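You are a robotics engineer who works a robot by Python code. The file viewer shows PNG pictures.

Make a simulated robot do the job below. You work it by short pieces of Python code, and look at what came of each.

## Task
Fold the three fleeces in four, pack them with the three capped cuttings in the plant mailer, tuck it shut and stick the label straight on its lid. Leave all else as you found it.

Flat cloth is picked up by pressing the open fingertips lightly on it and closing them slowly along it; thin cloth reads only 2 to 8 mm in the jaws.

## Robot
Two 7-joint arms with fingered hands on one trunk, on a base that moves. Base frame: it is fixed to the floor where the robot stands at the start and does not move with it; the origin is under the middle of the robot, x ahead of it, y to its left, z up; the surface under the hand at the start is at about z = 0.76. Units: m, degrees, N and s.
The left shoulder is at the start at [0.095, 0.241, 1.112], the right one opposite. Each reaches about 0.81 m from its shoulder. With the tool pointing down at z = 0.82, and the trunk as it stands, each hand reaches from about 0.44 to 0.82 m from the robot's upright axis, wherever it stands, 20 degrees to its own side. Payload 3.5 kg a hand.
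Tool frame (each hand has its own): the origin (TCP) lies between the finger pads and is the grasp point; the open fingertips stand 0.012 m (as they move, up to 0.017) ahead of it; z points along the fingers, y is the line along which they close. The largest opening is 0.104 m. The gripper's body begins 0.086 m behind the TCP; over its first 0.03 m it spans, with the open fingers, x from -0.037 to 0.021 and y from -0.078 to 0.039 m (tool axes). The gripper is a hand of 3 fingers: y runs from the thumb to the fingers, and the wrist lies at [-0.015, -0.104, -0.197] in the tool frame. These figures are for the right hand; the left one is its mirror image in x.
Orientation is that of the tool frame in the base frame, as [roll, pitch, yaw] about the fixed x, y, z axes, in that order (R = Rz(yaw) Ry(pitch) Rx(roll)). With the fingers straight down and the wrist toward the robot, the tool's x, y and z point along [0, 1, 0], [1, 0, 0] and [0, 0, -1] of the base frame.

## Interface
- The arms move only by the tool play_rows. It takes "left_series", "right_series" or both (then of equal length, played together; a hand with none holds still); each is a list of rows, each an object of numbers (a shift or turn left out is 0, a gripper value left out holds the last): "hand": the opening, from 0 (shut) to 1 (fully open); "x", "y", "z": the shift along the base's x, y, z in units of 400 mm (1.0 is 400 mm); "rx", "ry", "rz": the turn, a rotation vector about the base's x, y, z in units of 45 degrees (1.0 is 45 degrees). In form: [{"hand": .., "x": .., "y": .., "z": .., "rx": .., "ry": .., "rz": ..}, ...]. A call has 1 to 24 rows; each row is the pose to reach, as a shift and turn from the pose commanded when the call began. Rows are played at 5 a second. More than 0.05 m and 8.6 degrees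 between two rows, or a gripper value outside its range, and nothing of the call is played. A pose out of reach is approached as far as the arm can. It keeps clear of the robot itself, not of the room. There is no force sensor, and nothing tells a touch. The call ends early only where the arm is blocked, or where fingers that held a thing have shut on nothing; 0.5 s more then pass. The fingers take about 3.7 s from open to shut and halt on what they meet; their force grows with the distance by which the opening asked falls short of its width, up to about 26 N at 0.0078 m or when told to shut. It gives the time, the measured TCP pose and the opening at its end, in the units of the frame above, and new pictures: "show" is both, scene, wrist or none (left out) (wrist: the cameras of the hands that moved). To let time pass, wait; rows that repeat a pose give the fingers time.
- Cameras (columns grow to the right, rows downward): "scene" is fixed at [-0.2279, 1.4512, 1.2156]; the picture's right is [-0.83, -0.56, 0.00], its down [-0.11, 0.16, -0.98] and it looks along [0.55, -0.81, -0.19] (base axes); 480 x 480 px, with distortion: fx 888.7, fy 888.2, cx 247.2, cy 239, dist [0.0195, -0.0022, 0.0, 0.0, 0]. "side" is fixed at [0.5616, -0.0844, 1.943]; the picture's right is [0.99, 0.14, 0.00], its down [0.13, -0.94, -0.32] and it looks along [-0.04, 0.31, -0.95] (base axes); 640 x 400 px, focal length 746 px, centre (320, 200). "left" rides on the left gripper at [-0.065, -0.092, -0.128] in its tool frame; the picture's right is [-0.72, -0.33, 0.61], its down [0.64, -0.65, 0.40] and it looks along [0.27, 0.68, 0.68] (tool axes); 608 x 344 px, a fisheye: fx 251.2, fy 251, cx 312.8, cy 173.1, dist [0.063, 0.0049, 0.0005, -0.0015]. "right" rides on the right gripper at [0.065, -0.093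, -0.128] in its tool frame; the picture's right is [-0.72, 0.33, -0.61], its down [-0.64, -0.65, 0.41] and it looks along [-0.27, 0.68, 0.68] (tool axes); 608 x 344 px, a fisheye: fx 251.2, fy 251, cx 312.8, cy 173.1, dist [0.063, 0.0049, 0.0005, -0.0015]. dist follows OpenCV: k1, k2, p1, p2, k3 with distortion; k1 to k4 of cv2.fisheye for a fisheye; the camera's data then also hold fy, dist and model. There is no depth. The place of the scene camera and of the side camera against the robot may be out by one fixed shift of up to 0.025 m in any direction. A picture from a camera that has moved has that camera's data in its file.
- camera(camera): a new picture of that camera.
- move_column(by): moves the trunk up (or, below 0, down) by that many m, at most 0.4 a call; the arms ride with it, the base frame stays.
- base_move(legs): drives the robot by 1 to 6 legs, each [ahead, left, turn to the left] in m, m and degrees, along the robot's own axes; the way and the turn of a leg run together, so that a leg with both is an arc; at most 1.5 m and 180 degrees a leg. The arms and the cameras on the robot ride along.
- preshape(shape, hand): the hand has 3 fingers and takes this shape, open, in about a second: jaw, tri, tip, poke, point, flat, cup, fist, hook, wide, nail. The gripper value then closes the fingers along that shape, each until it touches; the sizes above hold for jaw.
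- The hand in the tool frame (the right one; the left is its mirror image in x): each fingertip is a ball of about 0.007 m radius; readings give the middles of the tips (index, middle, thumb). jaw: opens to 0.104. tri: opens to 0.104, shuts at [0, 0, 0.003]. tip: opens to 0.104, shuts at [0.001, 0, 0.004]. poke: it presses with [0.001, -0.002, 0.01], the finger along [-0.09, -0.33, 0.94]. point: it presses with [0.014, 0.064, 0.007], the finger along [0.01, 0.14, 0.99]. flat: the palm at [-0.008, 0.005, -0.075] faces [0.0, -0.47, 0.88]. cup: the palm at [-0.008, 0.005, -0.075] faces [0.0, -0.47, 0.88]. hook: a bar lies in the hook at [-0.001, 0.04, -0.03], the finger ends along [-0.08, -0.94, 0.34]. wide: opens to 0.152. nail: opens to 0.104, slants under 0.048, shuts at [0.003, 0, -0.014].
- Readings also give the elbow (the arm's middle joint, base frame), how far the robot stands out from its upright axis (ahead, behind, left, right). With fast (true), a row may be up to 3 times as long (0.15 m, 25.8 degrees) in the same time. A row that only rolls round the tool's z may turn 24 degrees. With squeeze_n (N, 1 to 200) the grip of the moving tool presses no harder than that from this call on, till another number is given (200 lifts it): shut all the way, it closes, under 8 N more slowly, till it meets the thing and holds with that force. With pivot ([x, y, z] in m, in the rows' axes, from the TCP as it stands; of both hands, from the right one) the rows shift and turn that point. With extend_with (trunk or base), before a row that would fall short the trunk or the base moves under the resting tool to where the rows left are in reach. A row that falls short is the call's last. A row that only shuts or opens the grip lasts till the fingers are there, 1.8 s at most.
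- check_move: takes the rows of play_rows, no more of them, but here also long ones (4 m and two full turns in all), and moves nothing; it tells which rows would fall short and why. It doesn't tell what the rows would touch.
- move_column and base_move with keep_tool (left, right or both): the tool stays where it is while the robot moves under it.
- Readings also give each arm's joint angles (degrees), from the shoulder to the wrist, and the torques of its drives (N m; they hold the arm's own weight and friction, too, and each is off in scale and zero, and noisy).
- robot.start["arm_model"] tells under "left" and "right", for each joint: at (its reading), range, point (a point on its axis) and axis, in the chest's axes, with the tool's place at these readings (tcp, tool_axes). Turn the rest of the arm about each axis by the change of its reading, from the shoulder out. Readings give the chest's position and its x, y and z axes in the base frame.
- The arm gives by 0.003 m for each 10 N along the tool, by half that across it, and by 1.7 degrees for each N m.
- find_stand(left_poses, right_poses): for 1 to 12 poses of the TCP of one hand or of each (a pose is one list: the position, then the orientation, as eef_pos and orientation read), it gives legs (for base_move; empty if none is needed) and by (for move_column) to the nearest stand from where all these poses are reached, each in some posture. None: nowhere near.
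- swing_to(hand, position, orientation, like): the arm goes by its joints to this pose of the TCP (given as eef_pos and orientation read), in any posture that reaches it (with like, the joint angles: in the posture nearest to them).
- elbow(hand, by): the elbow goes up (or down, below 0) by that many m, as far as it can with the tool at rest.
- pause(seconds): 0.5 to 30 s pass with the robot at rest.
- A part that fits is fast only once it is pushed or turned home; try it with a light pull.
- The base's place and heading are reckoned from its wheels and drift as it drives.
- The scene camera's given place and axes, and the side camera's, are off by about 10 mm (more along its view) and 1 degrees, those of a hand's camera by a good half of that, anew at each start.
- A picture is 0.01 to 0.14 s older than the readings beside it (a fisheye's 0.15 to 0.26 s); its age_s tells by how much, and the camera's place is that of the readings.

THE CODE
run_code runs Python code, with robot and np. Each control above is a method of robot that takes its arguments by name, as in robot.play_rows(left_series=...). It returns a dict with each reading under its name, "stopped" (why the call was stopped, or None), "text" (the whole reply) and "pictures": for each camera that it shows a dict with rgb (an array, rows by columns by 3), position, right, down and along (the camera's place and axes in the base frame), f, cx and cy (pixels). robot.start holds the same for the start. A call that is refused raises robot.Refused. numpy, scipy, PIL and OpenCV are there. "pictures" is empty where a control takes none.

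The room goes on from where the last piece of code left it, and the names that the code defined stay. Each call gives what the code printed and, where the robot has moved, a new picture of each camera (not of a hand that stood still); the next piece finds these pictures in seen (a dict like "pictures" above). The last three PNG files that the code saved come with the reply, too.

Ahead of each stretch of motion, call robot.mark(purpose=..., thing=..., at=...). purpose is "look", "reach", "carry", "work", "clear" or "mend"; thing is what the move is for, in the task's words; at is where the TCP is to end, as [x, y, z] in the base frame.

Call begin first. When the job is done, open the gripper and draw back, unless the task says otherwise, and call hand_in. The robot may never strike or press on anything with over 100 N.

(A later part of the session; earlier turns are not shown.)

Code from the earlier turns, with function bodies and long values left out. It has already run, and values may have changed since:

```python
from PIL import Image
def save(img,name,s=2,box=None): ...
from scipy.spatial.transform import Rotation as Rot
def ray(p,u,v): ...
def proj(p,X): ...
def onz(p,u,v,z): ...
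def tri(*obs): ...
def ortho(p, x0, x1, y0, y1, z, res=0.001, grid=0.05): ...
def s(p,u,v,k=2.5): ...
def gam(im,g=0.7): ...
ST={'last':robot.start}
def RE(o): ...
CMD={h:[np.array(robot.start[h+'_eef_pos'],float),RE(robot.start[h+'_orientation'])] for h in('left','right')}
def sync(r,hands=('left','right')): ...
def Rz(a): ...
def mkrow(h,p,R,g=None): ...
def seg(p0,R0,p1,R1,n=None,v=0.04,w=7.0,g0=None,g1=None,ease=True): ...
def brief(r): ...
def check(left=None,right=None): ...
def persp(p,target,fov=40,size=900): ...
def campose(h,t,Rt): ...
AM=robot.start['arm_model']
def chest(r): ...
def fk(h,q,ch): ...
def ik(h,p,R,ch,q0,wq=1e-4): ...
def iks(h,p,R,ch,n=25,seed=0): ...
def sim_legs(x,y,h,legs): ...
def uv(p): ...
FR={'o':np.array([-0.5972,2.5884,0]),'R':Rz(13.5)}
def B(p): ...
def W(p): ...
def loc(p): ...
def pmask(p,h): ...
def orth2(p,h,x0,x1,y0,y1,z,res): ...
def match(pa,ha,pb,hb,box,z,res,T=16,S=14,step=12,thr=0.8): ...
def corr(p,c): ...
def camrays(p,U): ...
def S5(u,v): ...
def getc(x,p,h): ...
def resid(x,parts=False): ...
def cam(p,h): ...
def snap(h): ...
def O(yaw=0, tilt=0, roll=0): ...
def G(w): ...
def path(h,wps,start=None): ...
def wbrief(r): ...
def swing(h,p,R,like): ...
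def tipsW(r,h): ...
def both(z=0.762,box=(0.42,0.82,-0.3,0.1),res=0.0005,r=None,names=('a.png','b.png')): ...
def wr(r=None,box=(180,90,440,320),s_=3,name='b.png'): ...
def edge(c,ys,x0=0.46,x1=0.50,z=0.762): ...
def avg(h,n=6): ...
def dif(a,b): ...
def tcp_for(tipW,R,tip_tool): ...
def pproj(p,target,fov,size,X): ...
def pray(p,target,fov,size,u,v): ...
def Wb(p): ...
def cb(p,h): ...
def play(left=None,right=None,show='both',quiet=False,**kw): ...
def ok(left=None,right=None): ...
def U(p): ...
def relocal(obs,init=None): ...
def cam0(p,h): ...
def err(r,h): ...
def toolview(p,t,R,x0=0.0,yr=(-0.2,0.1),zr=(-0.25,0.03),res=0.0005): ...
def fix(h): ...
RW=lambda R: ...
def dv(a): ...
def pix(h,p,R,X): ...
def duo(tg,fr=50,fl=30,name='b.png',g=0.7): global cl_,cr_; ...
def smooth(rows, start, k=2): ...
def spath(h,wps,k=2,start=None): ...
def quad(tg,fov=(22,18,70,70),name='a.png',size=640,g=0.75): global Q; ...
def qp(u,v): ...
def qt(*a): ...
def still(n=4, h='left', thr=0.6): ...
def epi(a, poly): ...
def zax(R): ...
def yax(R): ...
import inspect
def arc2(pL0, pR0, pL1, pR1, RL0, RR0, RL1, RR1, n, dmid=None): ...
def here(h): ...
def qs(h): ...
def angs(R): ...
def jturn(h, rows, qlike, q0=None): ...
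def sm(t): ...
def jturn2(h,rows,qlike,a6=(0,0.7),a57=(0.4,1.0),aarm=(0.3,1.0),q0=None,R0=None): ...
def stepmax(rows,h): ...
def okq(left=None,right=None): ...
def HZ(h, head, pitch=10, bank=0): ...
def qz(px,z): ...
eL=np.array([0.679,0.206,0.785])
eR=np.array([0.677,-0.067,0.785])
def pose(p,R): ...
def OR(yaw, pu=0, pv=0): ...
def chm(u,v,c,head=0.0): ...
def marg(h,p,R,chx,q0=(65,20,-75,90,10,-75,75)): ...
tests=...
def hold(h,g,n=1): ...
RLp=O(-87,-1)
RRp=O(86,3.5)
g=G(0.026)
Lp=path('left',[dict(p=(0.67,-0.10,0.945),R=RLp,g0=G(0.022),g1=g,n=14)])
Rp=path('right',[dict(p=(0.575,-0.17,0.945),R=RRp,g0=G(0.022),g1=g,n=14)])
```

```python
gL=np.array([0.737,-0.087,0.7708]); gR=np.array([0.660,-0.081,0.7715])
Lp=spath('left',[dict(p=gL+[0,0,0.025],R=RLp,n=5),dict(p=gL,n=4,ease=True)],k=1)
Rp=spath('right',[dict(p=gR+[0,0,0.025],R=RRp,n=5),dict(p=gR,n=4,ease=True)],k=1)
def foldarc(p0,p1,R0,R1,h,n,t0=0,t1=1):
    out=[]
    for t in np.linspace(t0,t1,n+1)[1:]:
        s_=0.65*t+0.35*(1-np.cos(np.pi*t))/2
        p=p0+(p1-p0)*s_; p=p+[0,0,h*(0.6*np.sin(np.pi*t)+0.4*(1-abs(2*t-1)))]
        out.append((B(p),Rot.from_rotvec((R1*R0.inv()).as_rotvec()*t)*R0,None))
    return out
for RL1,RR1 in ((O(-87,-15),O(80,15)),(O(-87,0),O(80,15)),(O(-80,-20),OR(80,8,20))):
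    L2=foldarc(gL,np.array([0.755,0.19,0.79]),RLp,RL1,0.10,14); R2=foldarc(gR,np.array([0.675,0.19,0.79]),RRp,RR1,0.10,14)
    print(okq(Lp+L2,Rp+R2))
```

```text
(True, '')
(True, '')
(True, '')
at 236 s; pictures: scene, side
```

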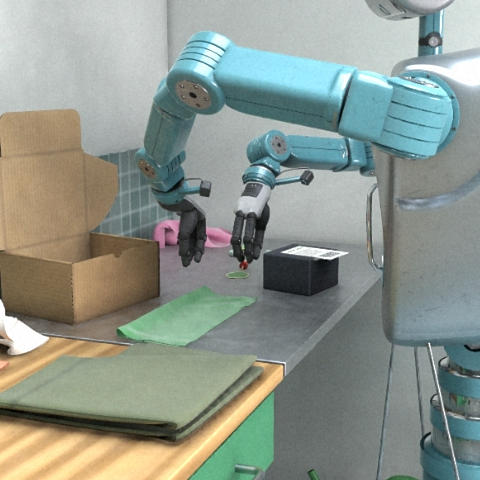

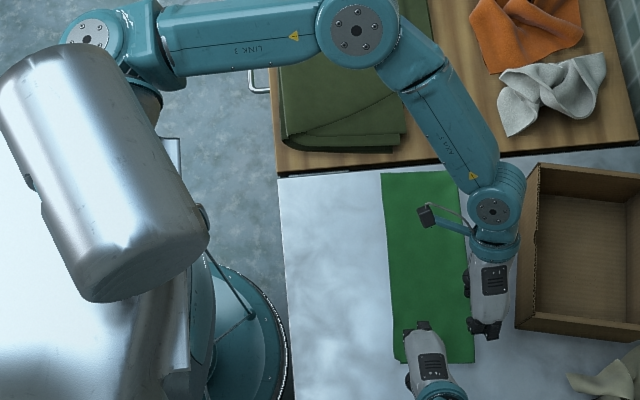

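```python
robot.mark(purpose='reach',thing='green fleece',at=list(B(gR)))
r=play(Lp,Rp,show='none',quiet=True); wbrief(r)
print(tipsW(r,'left'),tipsW(r,'right'))
def two(tl,tr,f=40,name='a.png',ts=None,fs=5):
    global Q
    cl=snap('left');cr=snap('right');cs=fix('scene')
    ts=(np.array(tl)+np.array(tr))/2 if ts is None else ts
    Image.fromarray(np.concatenate([gam(persp(cl,tl,f,620),.65),gam(persp(cr,tr,f,620),.65),gam(persp(cs,ts,fs,620),.7)],1)).save(name)
two(gL+[-0.01,0,-0.005],gR+[0.01,0,-0.005],50,fs=6)
```

```text
left W [ 0.7375 -0.0874  0.772 ] err [ 0.0006 -0.0003  0.0012] w 0.0269 tips [[-0.0063, 0.0199, 0.0036], [0.0107, 0.0198, 0.0045], [0.0002, -0.0206, 0.0034]] tq [13.11, -1.01, 3.39, -1.29, -0.09, -0.09, -0.07] elb [0.6  0.22 1.09]
  right W [ 0.6607 -0.081   0.7734] err [0.0007 0.0001 0.0019] w 0.0262 tips [[0.0059, 0.0204, 0.0043], [-0.0106, 0.0201, 0.0036], [0.0003, -0.0208, 0.0022]] tq [7.05, 1.82, 3.42, 2.03, -0.04, 0.1, -0.07] elb [ 0.49 -0.41  0.99]
[[ 0.7322 -0.1076  0.7681]
 [ 0.7492 -0.1066  0.7672]
 [ 0.7366 -0.0668  0.7689]] [[ 0.6563 -0.06    0.7703]
 [ 0.6728 -0.0616  0.771 ]
 [ 0.6589 -0.1016  0.77  ]]
at 238 s; pictures: scene, right, left, side, a.png
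```

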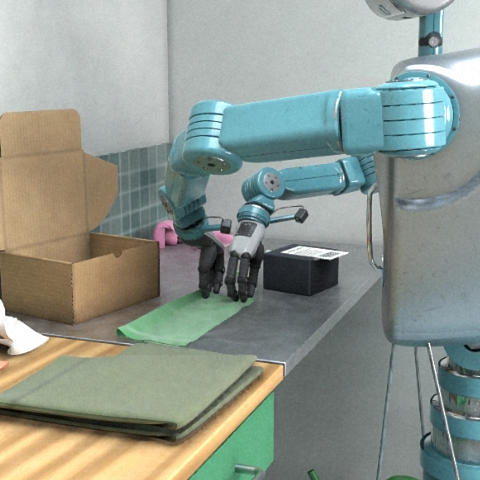

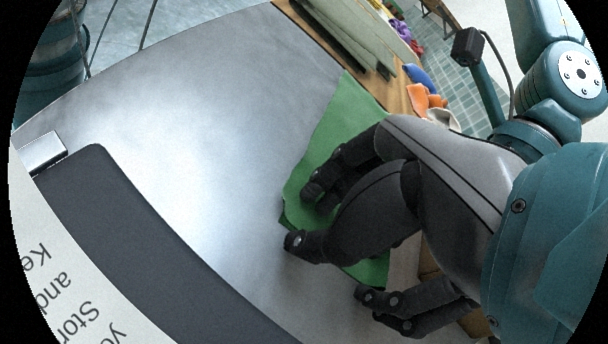

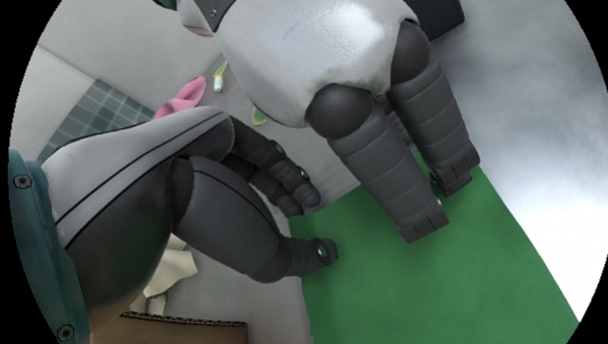

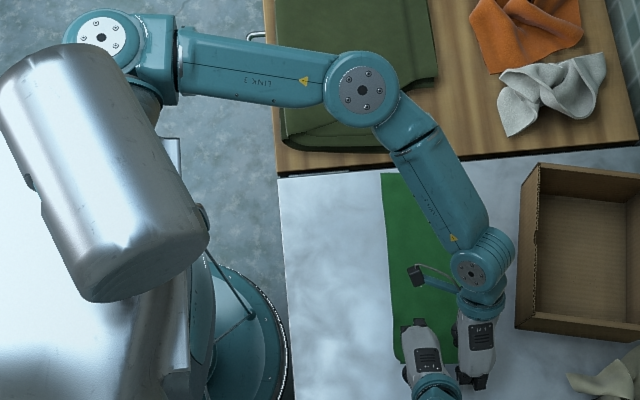

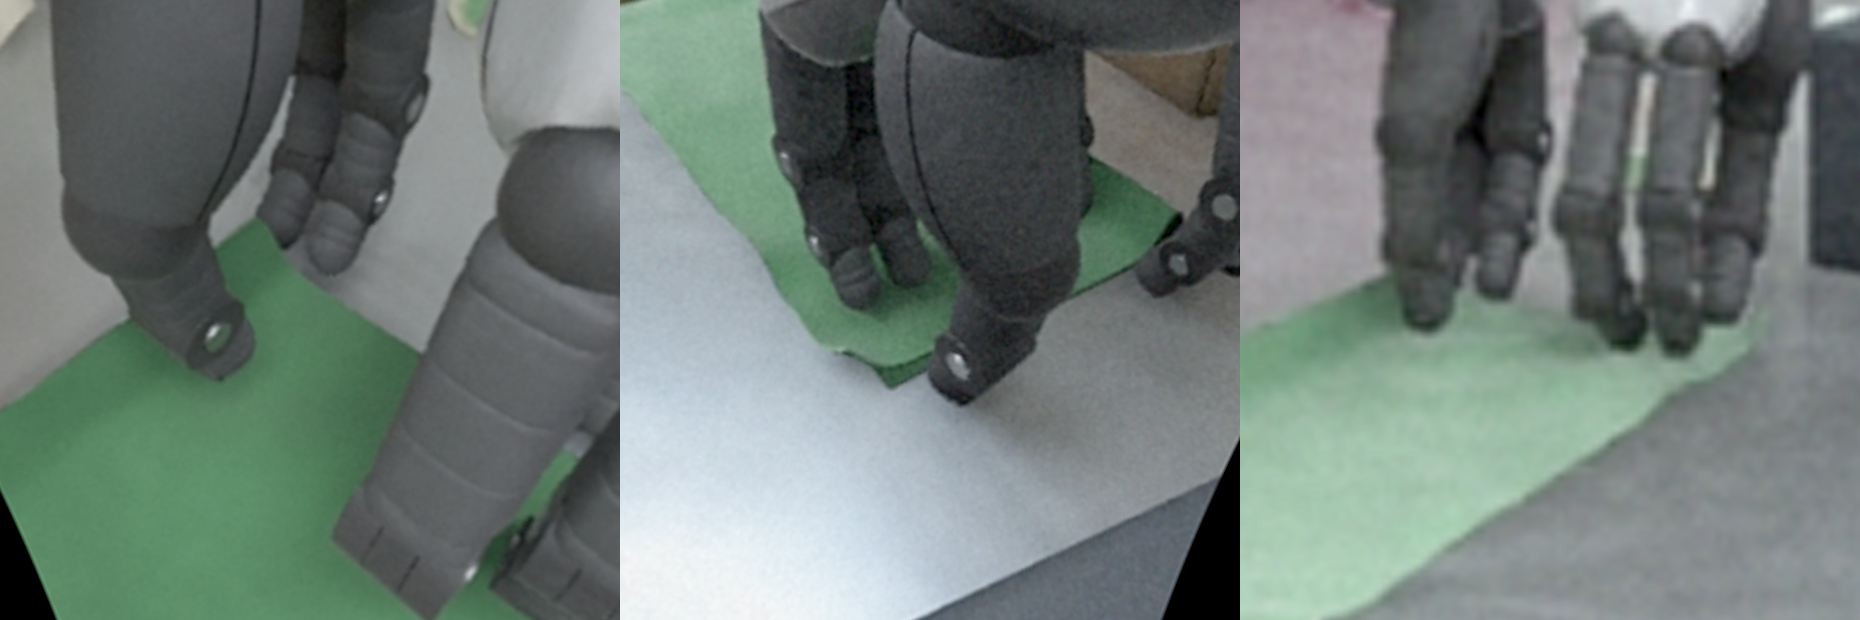

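```python
r=play(hold('left',0.0,2),hold('right',0.0,2),show='none',quiet=True,squeeze_n=20); wbrief(r)
two(gL+[-0.01,0,-0.005],gR+[0.01,0,-0.005],50,fs=6,name='b.png')
robot.mark(purpose='work',thing='green fleece',at=list(B(np.array([0.675,0.19,0.79]))))
Lp=path('left',[dict(p=gL+[0,0.006,0.03],n=4)]);Rp=path('right',[dict(p=gR+[0,0.006,0.03],n=4)])
r=play(Lp,Rp,show='none',quiet=True); wbrief(r)
two(here('left')+[-0.01,0,-0.015],here('right')+[0.01,0,-0.015],50,fs=6)
```

```text
left W [ 0.7369 -0.0885  0.7736] err [ 0.0003 -0.0015  0.0028] w 0.0 tips [[-0.0077, 0.0027, 0.0045], [0.0072, 0.0016, 0.0043], [-0.0021, -0.0109, 0.0033]] tq [12.39, 0.79, 1.92, -1.5, -0.46, 0.01, -0.16] elb [0.6  0.22 1.1 ]
  right W [ 0.6614 -0.0807  0.7729] err [0.0013 0.0006 0.0014] w 0.0 tips [[0.0069, -0.0001, 0.0024], [-0.0094, -0.0012, 0.003], [-0.0008, -0.0043, 0.0023]] tq [7.52, 2.35, 3.66, 2.33, 0.4, -0.42, 0.04] elb [ 0.49 -0.41  0.99]
  left W [ 0.7372 -0.0807  0.7992] err [ 0.0002  0.0003 -0.0016] w 0.0 tips [[-0.0065, 0.004, 0.0041], [0.0079, 0.0012, 0.0036], [-0.0029, -0.0093, 0.0035]] tq [15.44, -0.94, 4.91, -1.13, 0.37, -0.31, 0.01] elb [0.6  0.24 1.1 ]
  right W [ 0.6608 -0.0753  0.8004] err [ 0.0008 -0.0001 -0.0011] w 0.0 tips [[0.0063, 0.002, 0.0042], [-0.0111, -0.0009, 0.0019], [-0.0008, -0.0008, 0.0006]] tq [9.4, 1.93, 5.86, 2.57, 0.44, 0.43, 0.03] elb [ 0.49 -0.41  1.  ]
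at 242 s; pictures: scene, right, left, side, b.png, a.png
```

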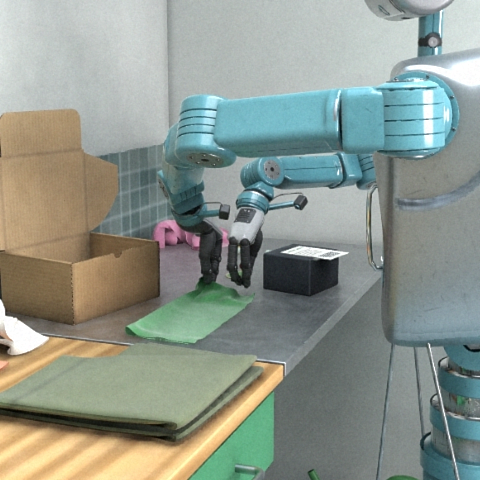

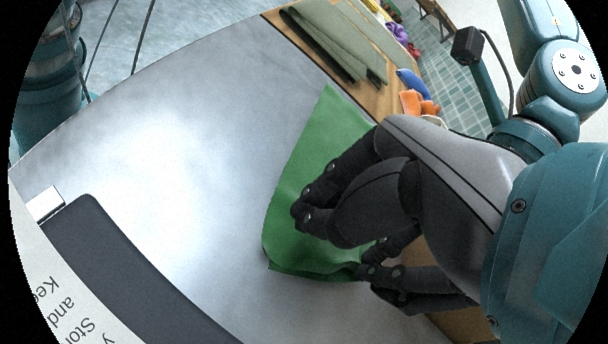

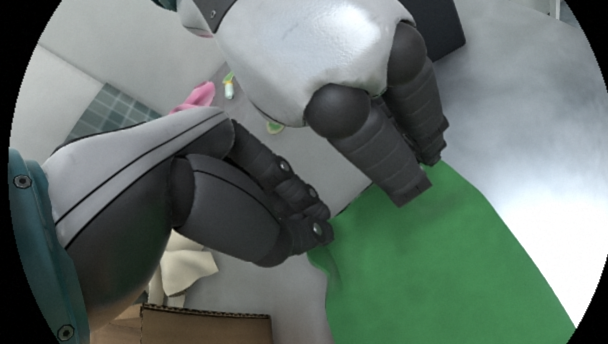

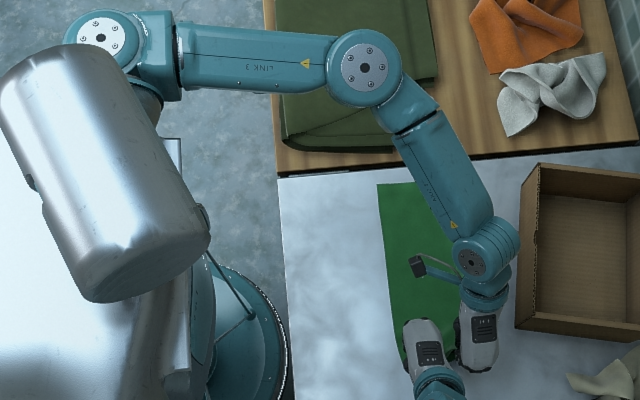

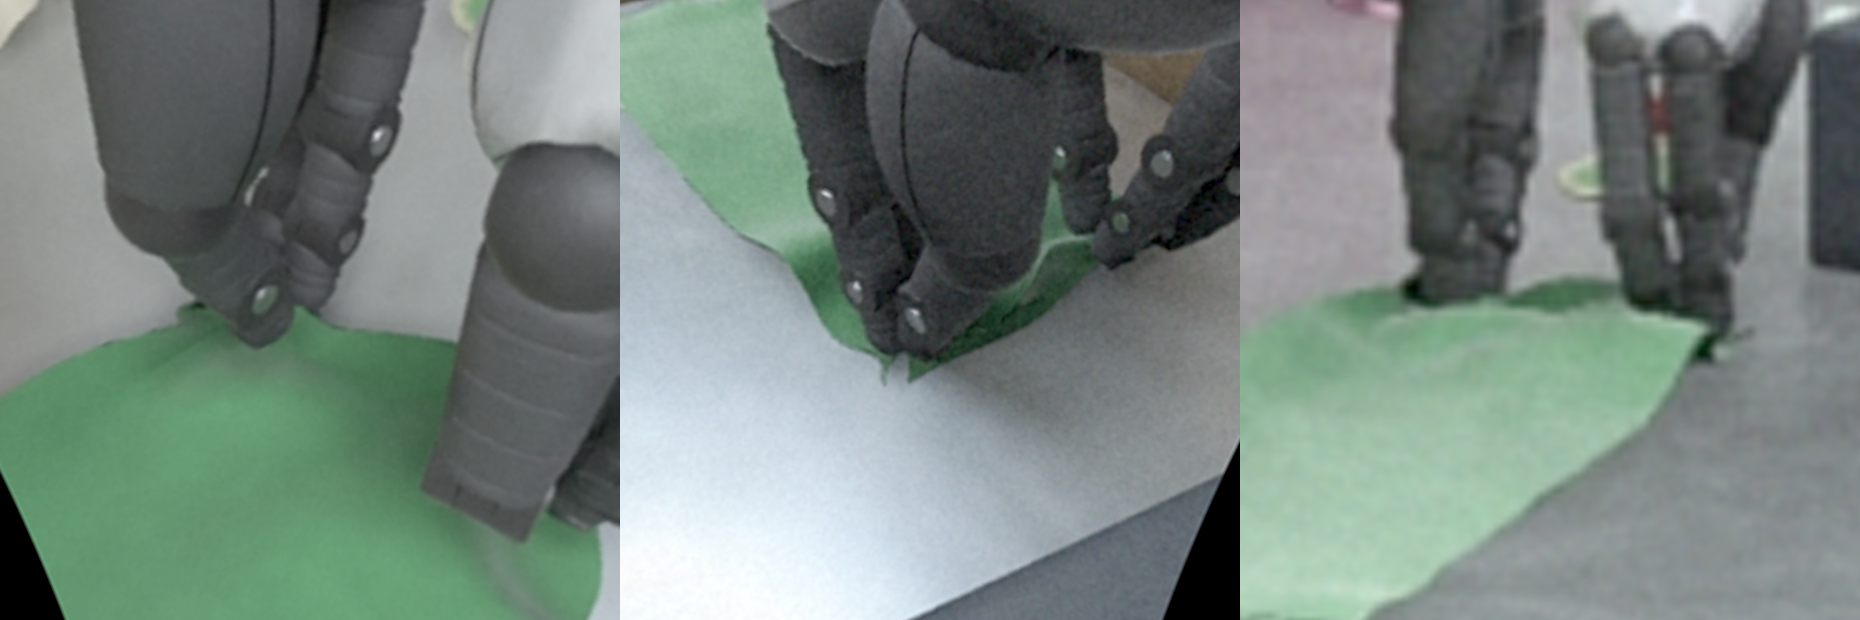

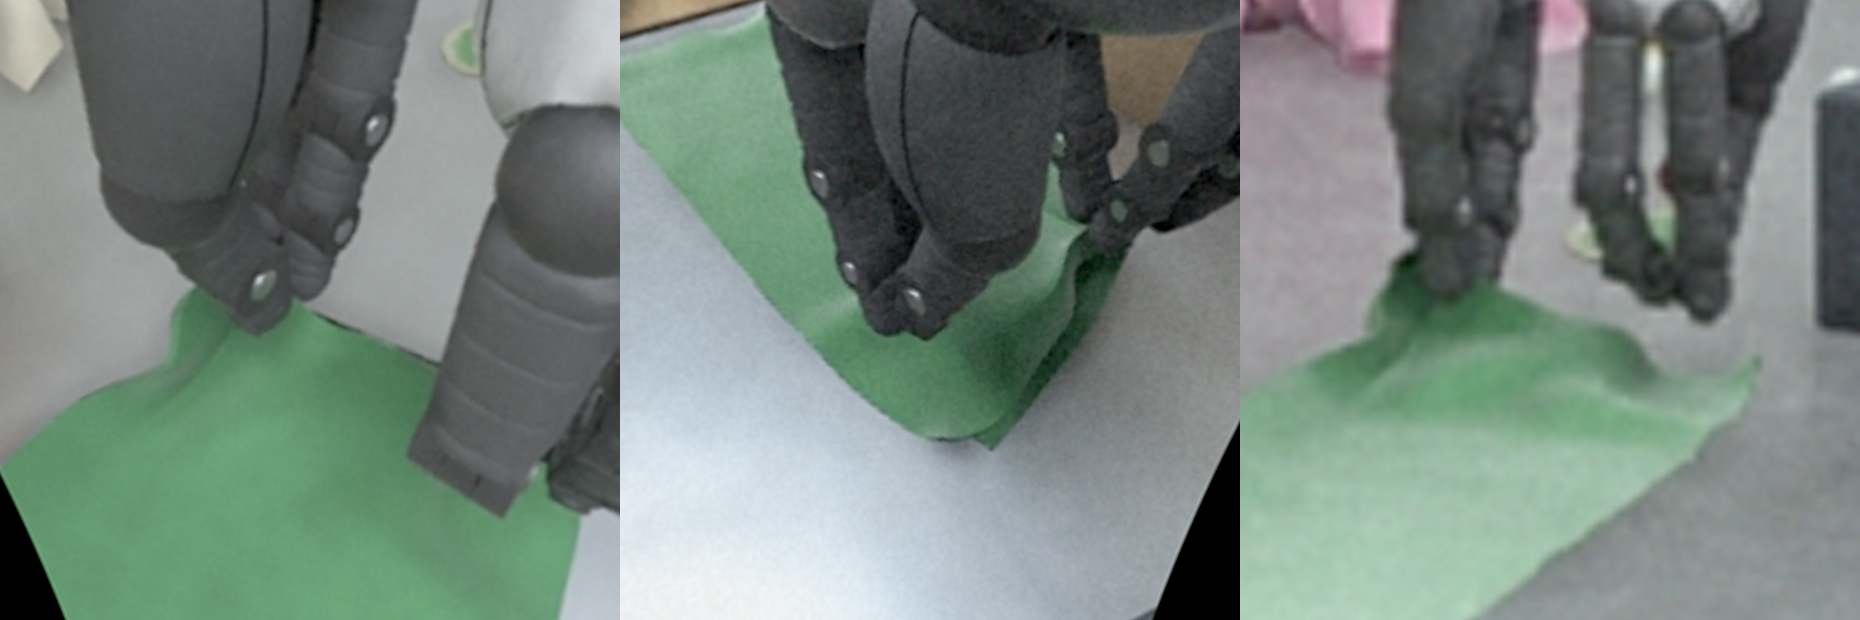

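```python
cr=avg('right',4); cl=avg('left',3); cs=fix('scene'); cd=fix('side')
tg=np.array([0.69,-0.09,0.775])
Image.fromarray(np.concatenate([np.concatenate([gam(persp(cr,tg,42,800),.5),gam(persp(cs,tg,5,800),.7)],1),np.concatenate([gam(persp(cl,tg,60,800),.6),ortho(cd,0.55,0.95,-0.16,0.24,0.762,0.0005,0.02)[:800,:800]],1)],0)).save('a.png')
for X in ((0.645,-0.094,0.761),(0.69,-0.098,0.761),(0.737,-0.10,0.761),(0.737,-0.10,0.78),(0.737,-0.09,0.795),(0.756,-0.1,0.761)):
    print(X,np.round(pproj(cr,tg,42,800,np.array(X))))
```

```text
Traceback (most recent call last):
  File "code105", line 3, in <module>
    Image.fromarray(np.concatenate([np.concatenate([gam(persp(cr,tg,42,800),.5),gam(persp(cs,tg,5,800),.7)],1),np.concatenate([gam(persp(cl,tg,60,800),.6),ortho(cd,0.55,0.95,-0.16,0.24,0.762,0.0005,0.02)[:800,:800]],1)],0)).save('a.png')
                                                        ~~~~~^^^^^^^^^^^^^^
  File "code6", line 3, in persp
    t=np.asarray(target,float)-p['position']; t/=np.linalg.norm(t)
                               ~^^^^^^^^^^^^
IndexError: only integers, slices (`:`), ellipsis (`...`), numpy.newaxis (`None`) and integer or boolean arrays are valid indices
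at 242 s; pictures: none, as the robot has not moved
```

```python
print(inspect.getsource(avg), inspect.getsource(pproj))
def savg(h,n=4):
    c=snap(h) if h in('left','right') else fix(h)
    A=c['rgb'].astype(np.float32)
    for i in range(n-1): A+=robot.camera(camera=h)['pictures'][h]['rgb']
    c=dict(c); c['rgb']=(A/n).round().astype(np.uint8); return c
cr=savg('right',4); cl=savg('left',3); cs=savg('scene',3); cd=fix('side')
tg=np.array([0.69,-0.09,0.775])
Image.fromarray(np.concatenate([np.concatenate([gam(persp(cr,tg,42,800),.5),gam(persp(cs,tg,5,800),.7)],1),np.concatenate([gam(persp(cl,tg,60,800),.6),ortho(cd,0.55,0.951,-0.161,0.24,0.762,0.0005,0.02)[:800,:800]],1)],0)).save('a.png')
for X in ((0.645,-0.094,0.761),(0.69,-0.098,0.761),(0.737,-0.10,0.761),(0.737,-0.10,0.78),(0.737,-0.09,0.795),(0.756,-0.1,0.761)):
    print(X,np.round(pproj(cr,tg,42,800,np.array(X))))
```

```text
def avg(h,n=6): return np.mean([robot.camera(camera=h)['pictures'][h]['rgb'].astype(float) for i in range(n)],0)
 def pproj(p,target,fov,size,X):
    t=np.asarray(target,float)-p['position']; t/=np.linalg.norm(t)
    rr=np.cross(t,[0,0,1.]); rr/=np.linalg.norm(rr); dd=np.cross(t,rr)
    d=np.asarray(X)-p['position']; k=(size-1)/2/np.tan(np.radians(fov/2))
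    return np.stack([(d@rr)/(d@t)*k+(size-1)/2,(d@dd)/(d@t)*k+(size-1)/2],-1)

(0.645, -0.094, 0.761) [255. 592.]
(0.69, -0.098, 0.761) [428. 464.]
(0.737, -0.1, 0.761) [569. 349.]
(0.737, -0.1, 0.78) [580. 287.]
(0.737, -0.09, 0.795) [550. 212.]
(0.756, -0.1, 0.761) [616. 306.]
at 242 s; pictures: a.png
```

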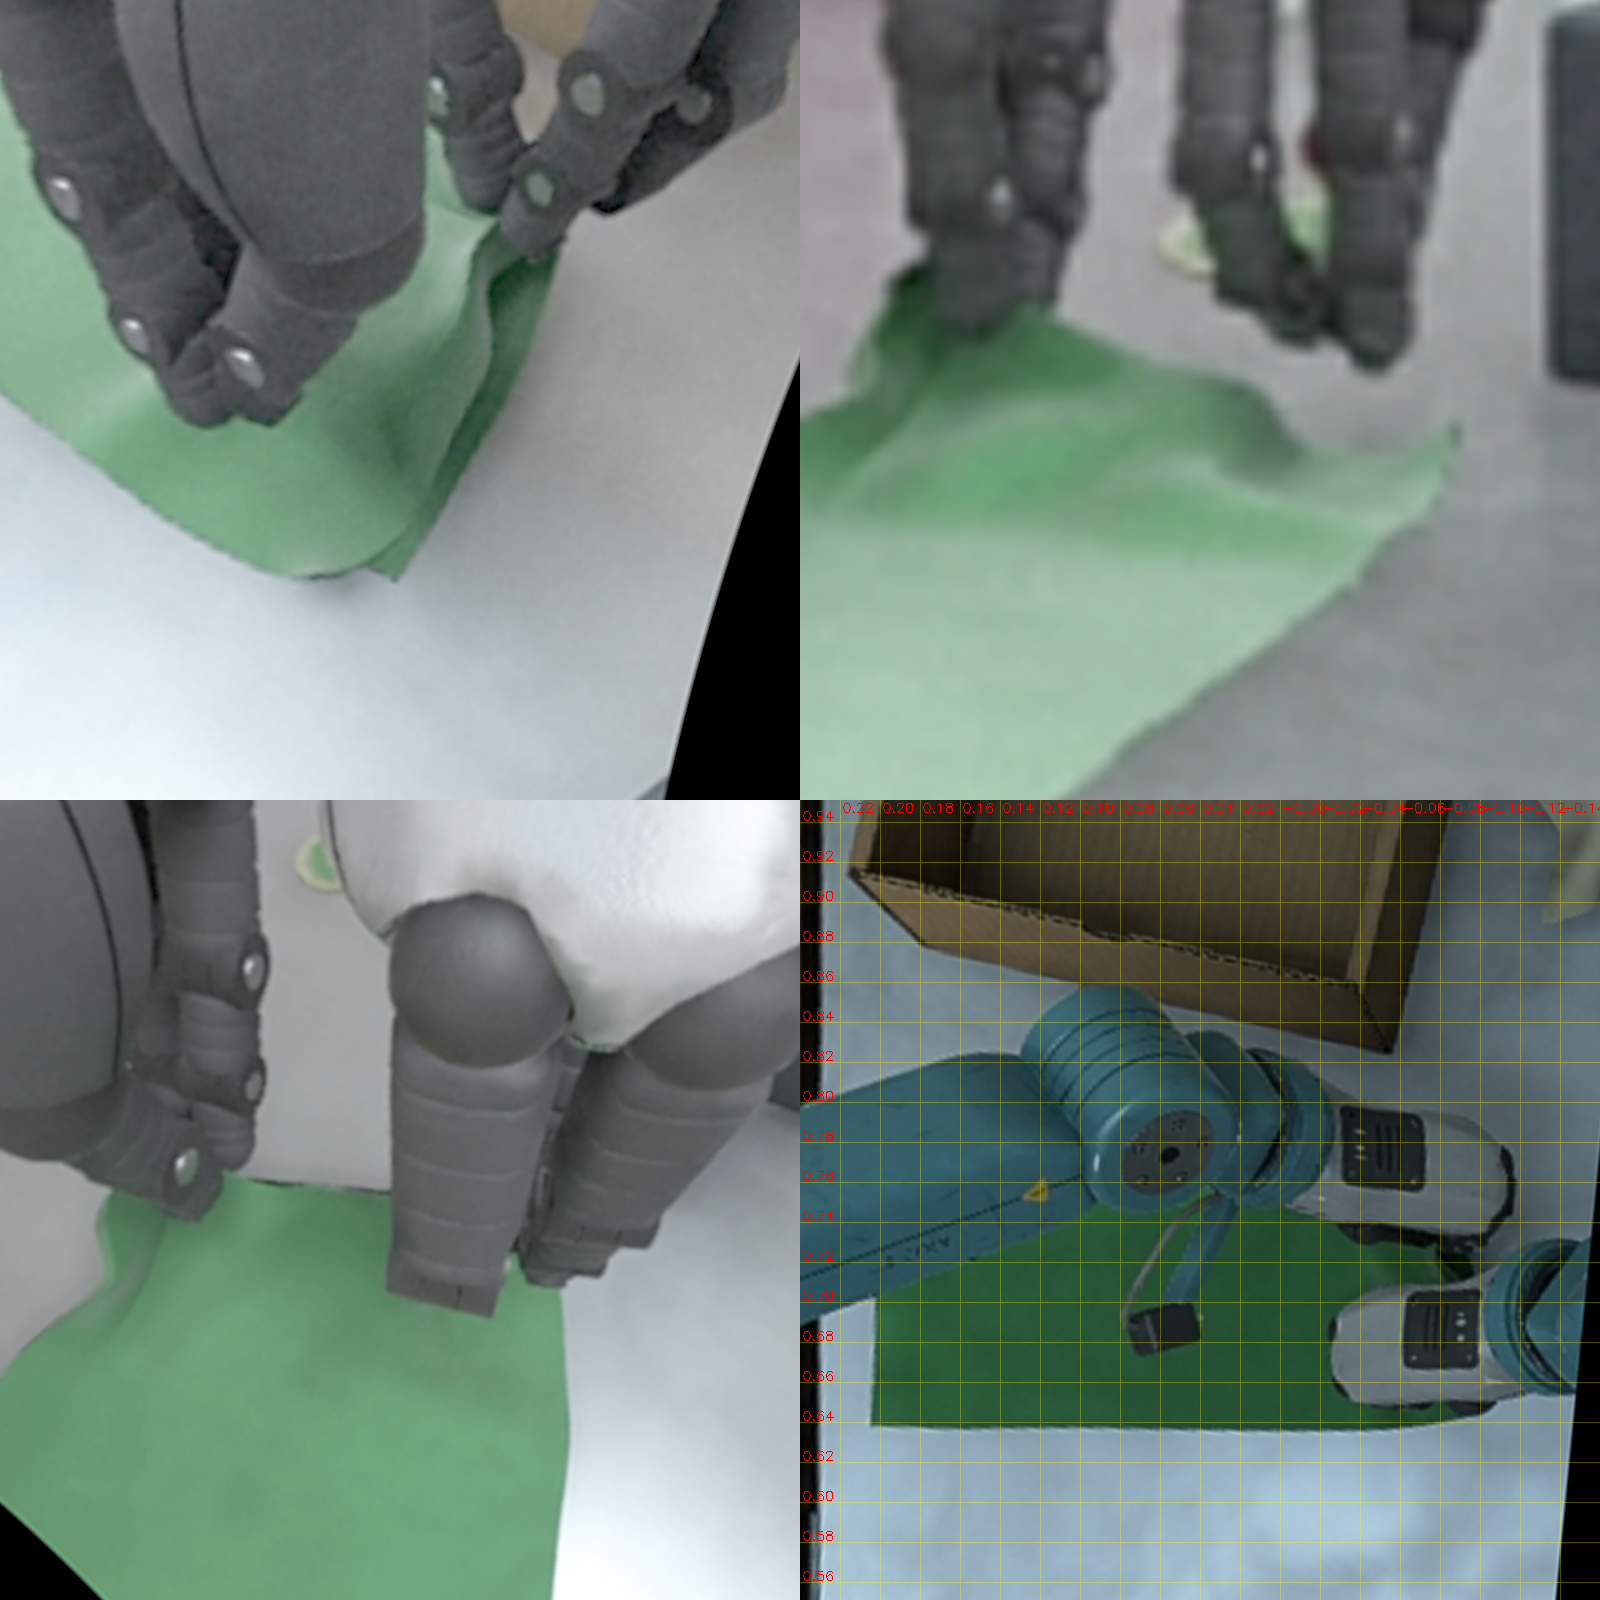

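```python
robot.mark(purpose='mend',thing='green fleece',at=list(B(np.array([0.67,-0.09,0.78]))))
Lp=path('left',[dict(p=(0.74,-0.055,0.84),n=7)])
Rp=path('right',[dict(p=(0.655,-0.10,0.83),R=O(84,10),n=7,g0=0,g1=G(0.035))])
if ok(Lp,Rp):
    r=play(Lp,Rp,show='none',quiet=True); wbrief(r)
    still(2,'right')
    quad(np.array([0.69,-0.075,0.79]),fov=(7,12,70,55),size=760,g=0.55)
```

```text
left W [ 0.74   -0.0553  0.8388] err [ 0.0001 -0.0003 -0.0012] w 0.0 tips [[-0.0065, 0.004, 0.0041], [0.0079, 0.0012, 0.0036], [-0.0029, -0.0093, 0.0035]] tq [15.74, -0.2, 5.32, -1.32, 0.3, -0.3, 0.02] elb [0.61 0.27 1.14]
  right W [ 0.655  -0.1002  0.8291] err [ 0.0001 -0.0002 -0.0009] w 0.0351 tips [[0.0055, 0.0238, 0.0035], [-0.0113, 0.0246, 0.0047], [-0.0006, -0.0248, 0.0028]] tq [9.12, 2.94, 5.74, 2.35, 0.45, 0.34, 0.08] elb [ 0.46 -0.44  1.01]
diff 4.5 None |
at 244 s; pictures: scene, right, left, side, a.png
```

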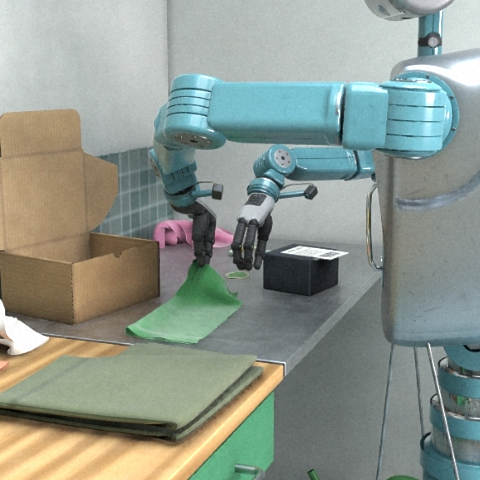

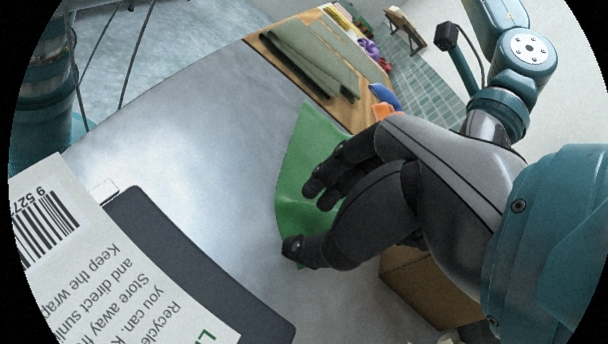

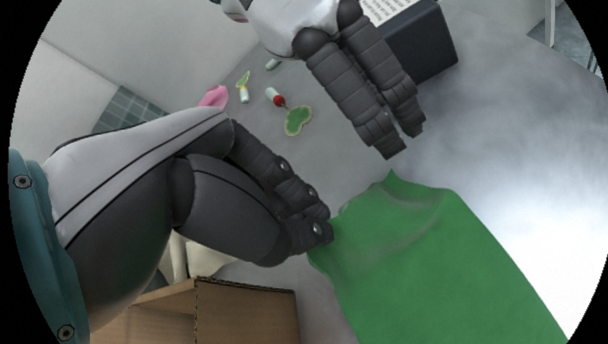

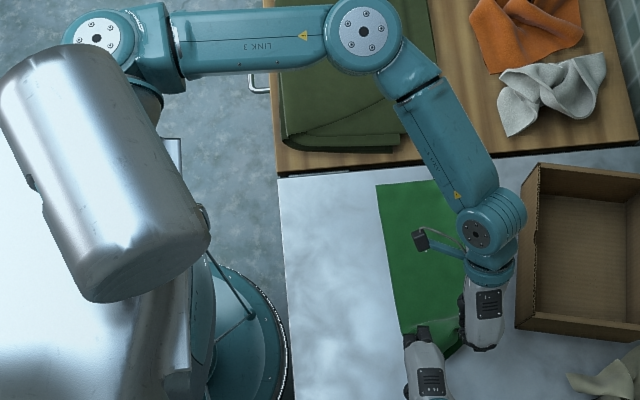

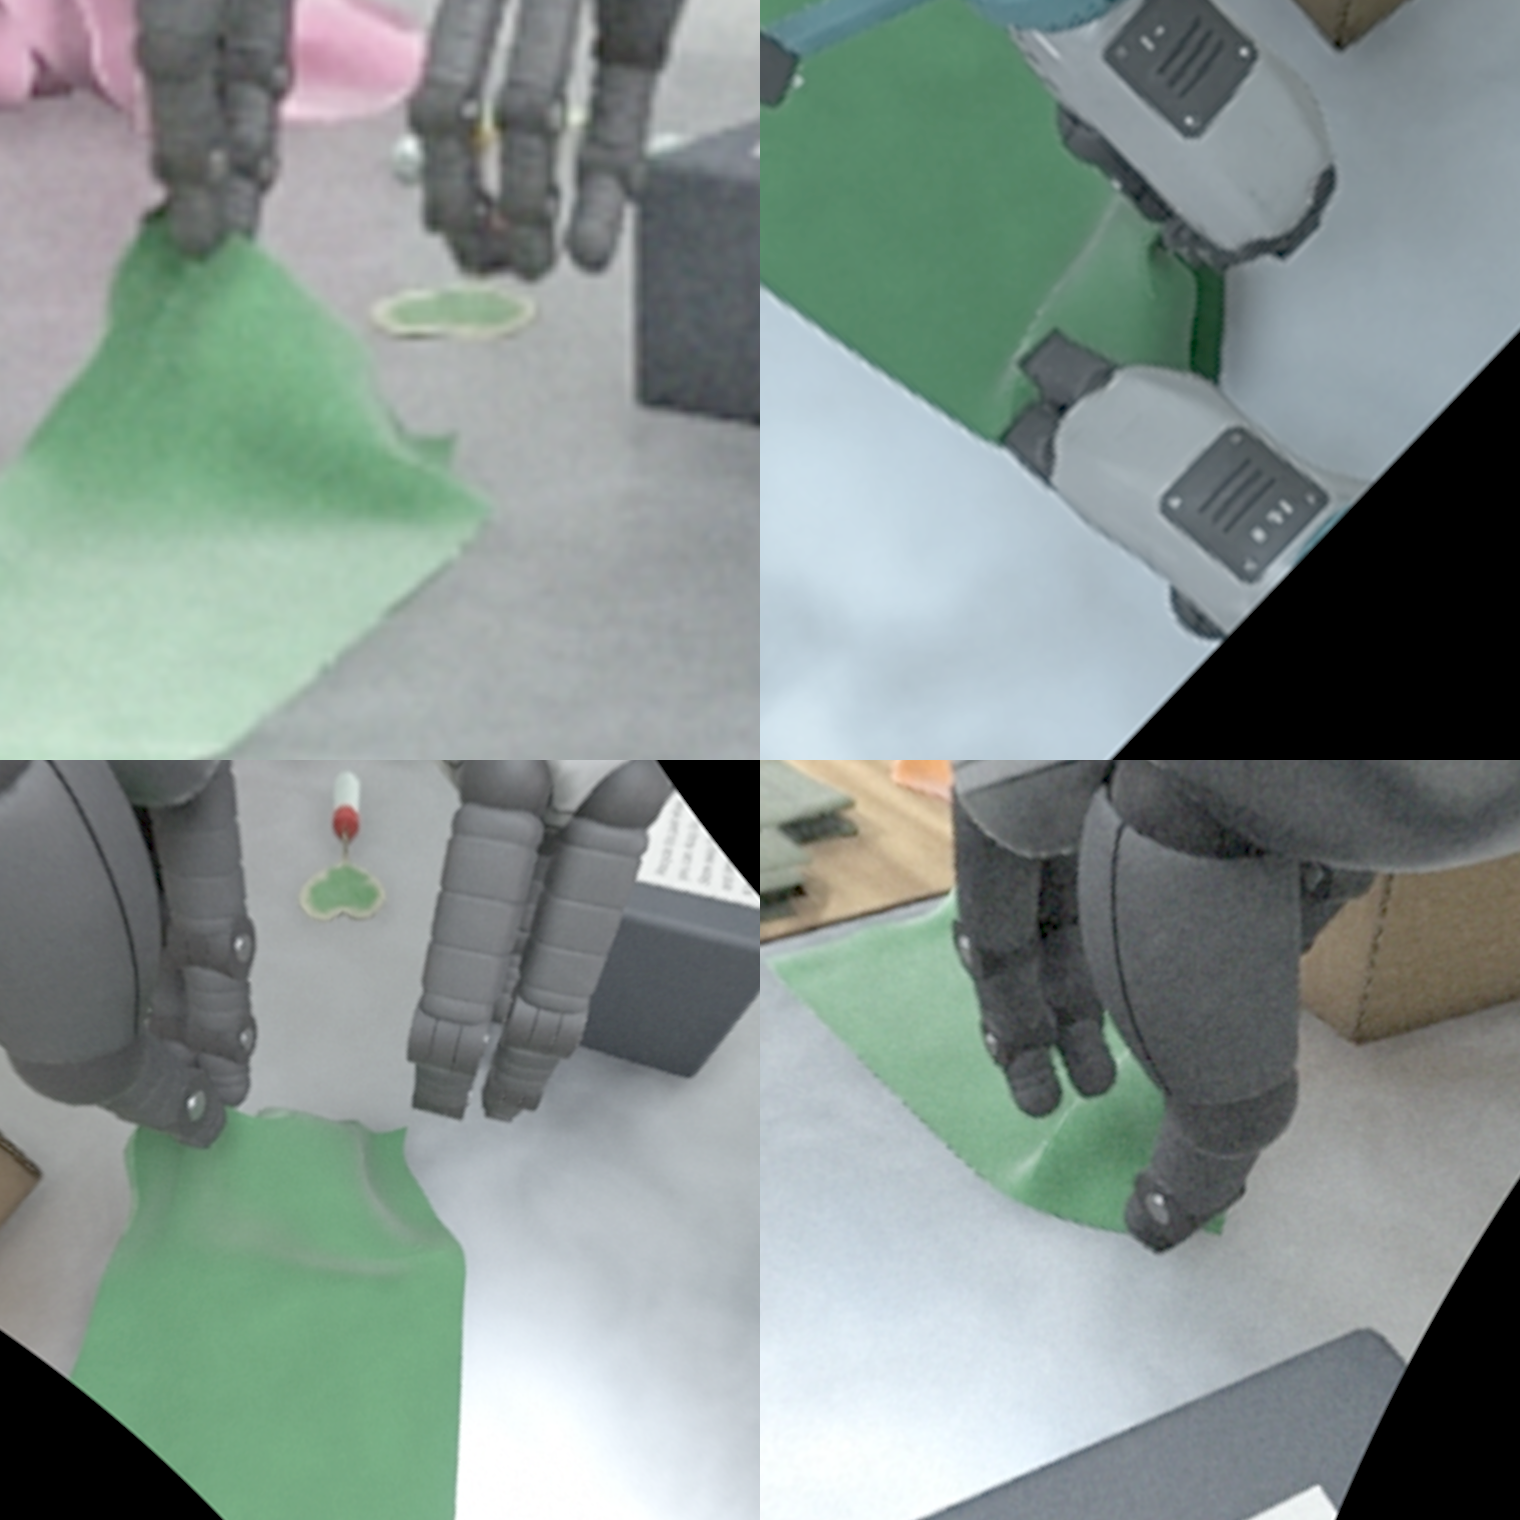

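```python
print('top corner',qt((455,435),(405,1130)))
print('bottom corner',qz((1222,1232),0.761))
print('bend',qt((490,510),(463,1250)), qt((400,430),(372,1130)), qt((355,335),(290,1110)))
for px in ((1222,272),(1222,330),(1218,380),(1195,265),(1190,365)):
    print(px,[np.round(qz(px,z),3) for z in (0.77,0.79,0.81)])
print(tipsW(r,'left'),tipsW(r,'right'))
```

```text
top corner (array([ 0.6794, -0.096 ,  0.7694]), [0.0034, 0.0034])
bottom corner [ 0.7032 -0.104   0.761 ]
bend (array([ 0.6503, -0.0486,  0.7633]), [0.0023, 0.0023]) (array([ 0.6936, -0.0922,  0.7708]), [0.0028, 0.0028]) (array([ 0.7118, -0.079 ,  0.8005]), [0.0122, 0.0122])
(1222, 272) [array([ 0.738, -0.072,  0.77 ]), array([ 0.735, -0.074,  0.79 ]), array([ 0.731, -0.077,  0.81 ])]
(1222, 330) [array([ 0.723, -0.084,  0.77 ]), array([ 0.719, -0.086,  0.79 ]), array([ 0.716, -0.088,  0.81 ])]
(1218, 380) [array([ 0.709, -0.093,  0.77 ]), array([ 0.706, -0.095,  0.79 ]), array([ 0.702, -0.097,  0.81 ])]
(1195, 265) [array([ 0.735, -0.063,  0.77 ]), array([ 0.731, -0.066,  0.79 ]), array([ 0.727, -0.068,  0.81 ])]
(1190, 365) [array([ 0.707, -0.083,  0.77 ]), array([ 0.704, -0.085,  0.79 ]), array([ 0.701, -0.087,  0.81 ])]
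[[ 0.7337 -0.0596  0.8346]
 [ 0.748  -0.0561  0.8352]
 [ 0.7367 -0.0461  0.8355]] [[ 0.6519 -0.0758  0.8298]
 [ 0.6688 -0.0765  0.8287]
 [ 0.6532 -0.1241  0.8221]]
at 244 s; pictures: none, as the robot has not moved
```

```python
robot.mark(purpose='mend',thing='green fleece',at=list(B(np.array([0.733,-0.09,0.783]))))
Lp=spath('left',[dict(p=(0.733,-0.078,0.812),n=4),dict(p=(0.730,-0.092,0.783),n=5)],k=1)
if ok(Lp,None):
    r=play(Lp,None,show='none',quiet=True); wbrief(r)
    still(2,'right')
    quad(np.array([0.69,-0.085,0.77]),fov=(7,12,70,55),size=760,g=0.55)
```

```text
left W [ 0.7302 -0.0922  0.7812] err [ 0.0003 -0.0001 -0.0018] w 0.0 tips [[-0.0065, 0.004, 0.0041], [0.0079, 0.0012, 0.0036], [-0.0029, -0.0093, 0.0035]] tq [15.51, -1.31, 4.81, -0.32, 0.3, -0.41, 0.03] elb [0.6  0.23 1.08]
  right W [ 0.6553 -0.1001  0.8288] err [ 0.0004 -0.     -0.0012] w 0.0352 tips [[0.0055, 0.0238, 0.0035], [-0.0113, 0.0246, 0.0047], [-0.0006, -0.0248, 0.0028]] tq [8.86, 2.96, 5.67, 2.57, 0.5, 0.38, 0.03] elb [ 0.47 -0.44  1.01]
diff 9.7 None |
at 246 s; pictures: scene, left, side, a.png
```

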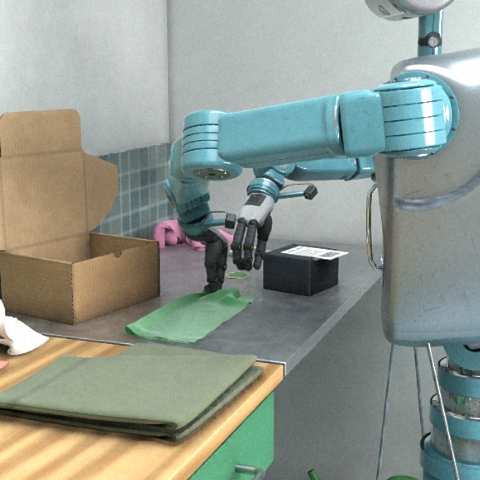

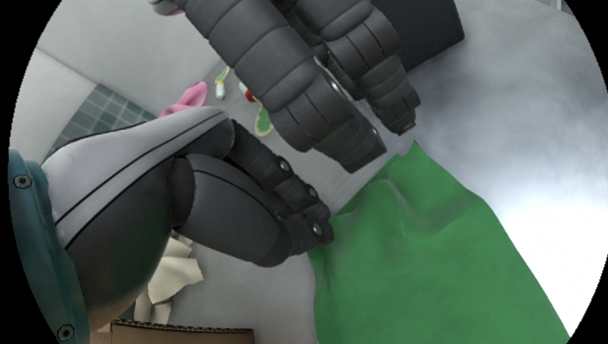

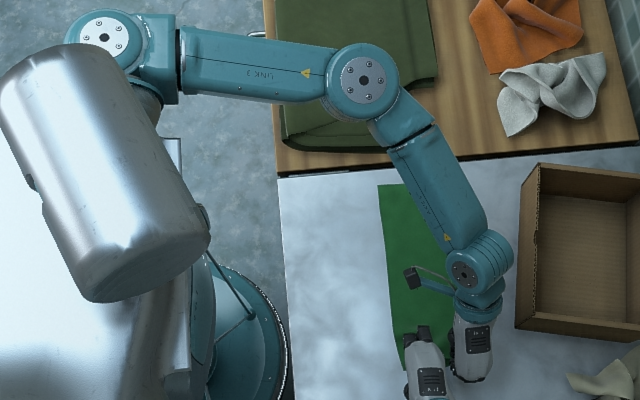

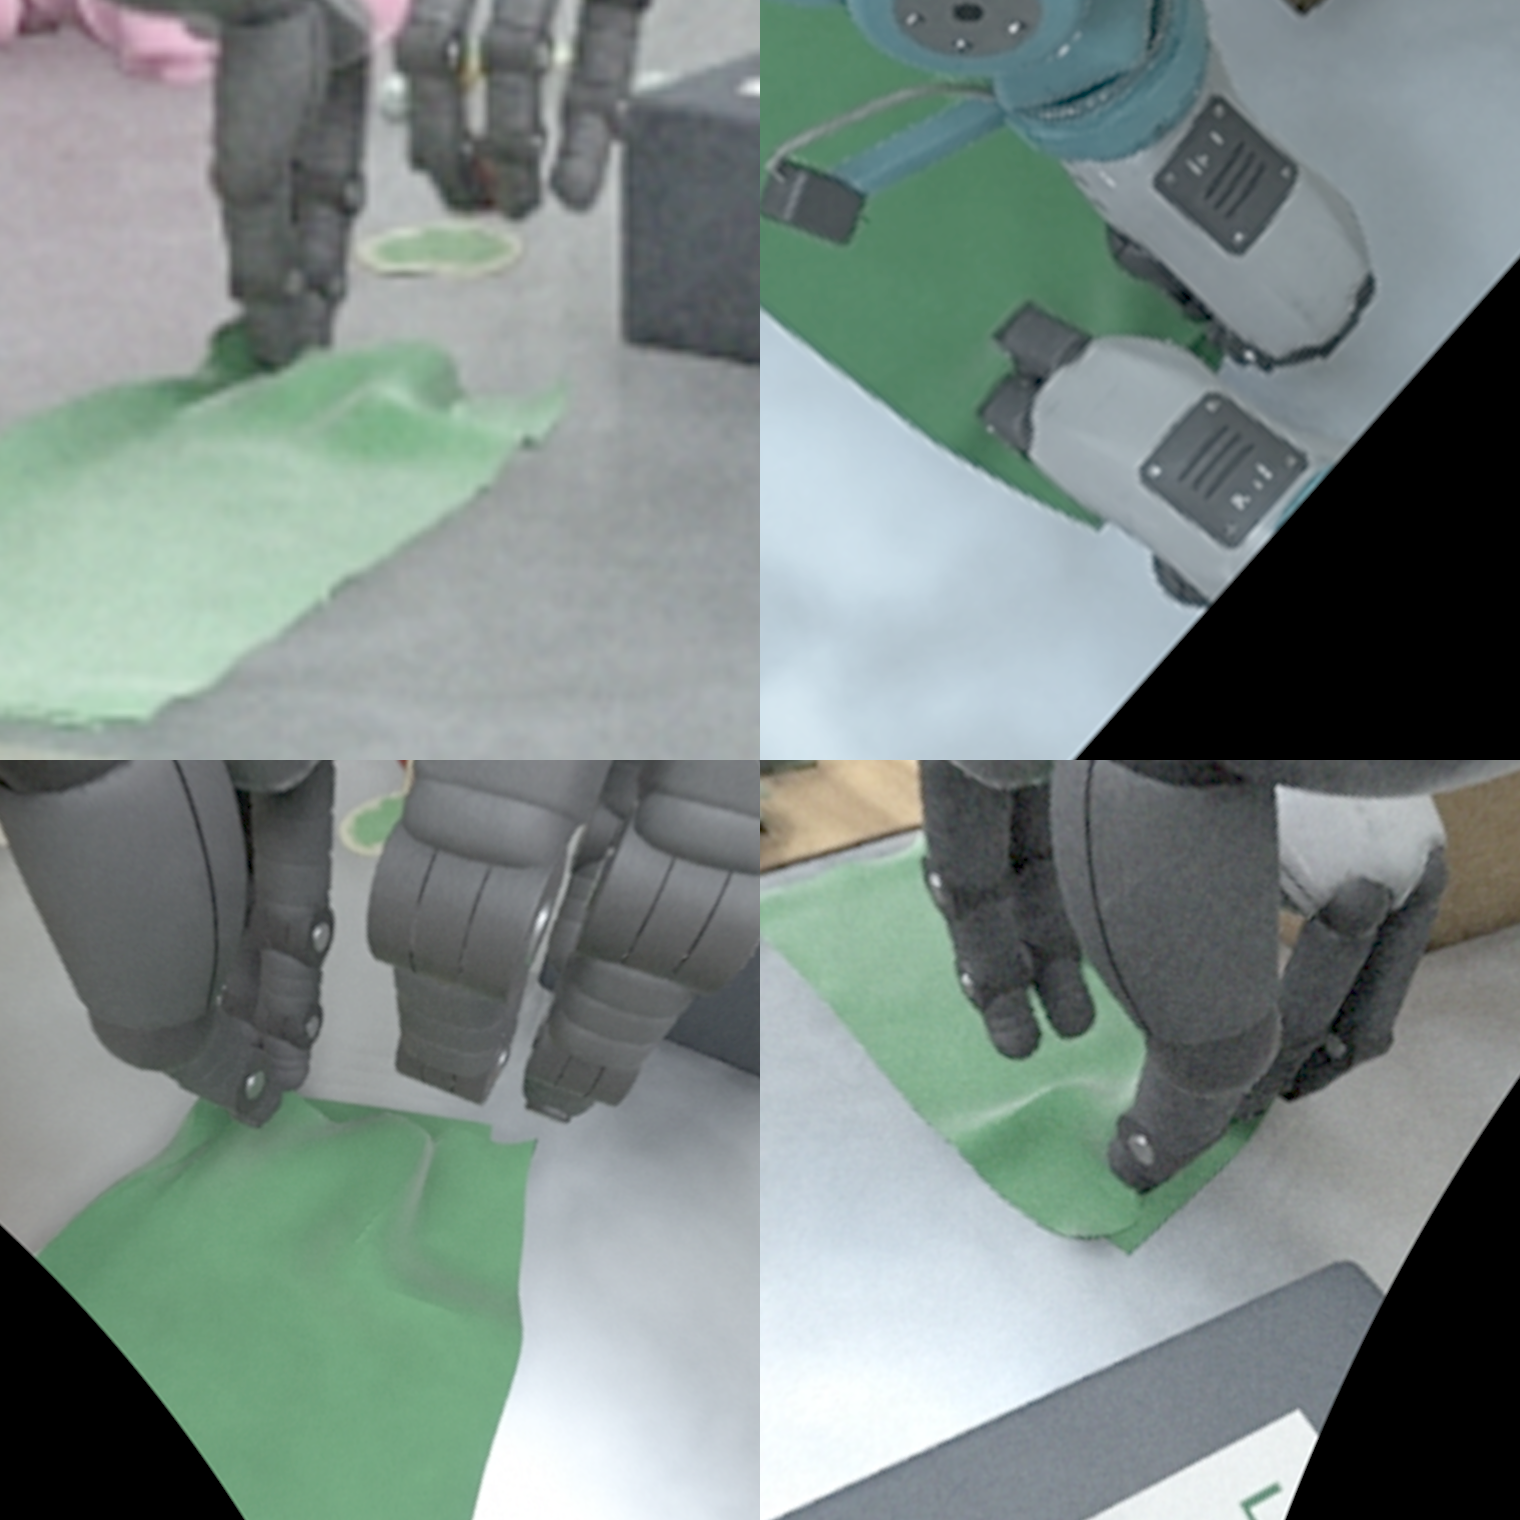

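```python
print('top corner',qt((568,378),(537,1138)))
print('bottom corner',qz((1129,1255),0.761),qz((490,1124),0.761),qt((1129,1255),(490,1124)))
print('bottom edge',qz((1200,1185),0.761),qz((1260,1120),0.761),qz((400,1112),0.761))
print('top edge',qz((1137,1215),0.765),qz((1070,1238),0.764),qz((1030,1222),0.764),qz((960,1145),0.764))
cl=savg('left',2);cr=savg('right',3);cd=fix('side')
Image.fromarray(np.concatenate([gam(ortho(c,0.60,0.80,-0.16,0.0,0.762,0.00025,0.01),.6) for c in (cl,cr,cd)],1)).save('a.png')
```

```text
top corner (array([ 0.6439, -0.1033,  0.7693]), [0.0025, 0.0025])
bottom corner [ 0.6608 -0.1149  0.761 ] [ 0.6604 -0.1077  0.761 ] (array([ 0.6616, -0.1118,  0.7561]), [0.0014, 0.0014])
bottom edge [ 0.6975 -0.1079  0.761 ] [ 0.7364 -0.0988  0.761 ] [ 0.6891 -0.1025  0.761 ]
top edge [ 0.6708 -0.1067  0.765 ] [ 0.6495 -0.0998  0.764 ] [ 0.6434 -0.0865  0.764 ] [ 0.6438 -0.0422  0.764 ]
at 246 s; pictures: a.png
```

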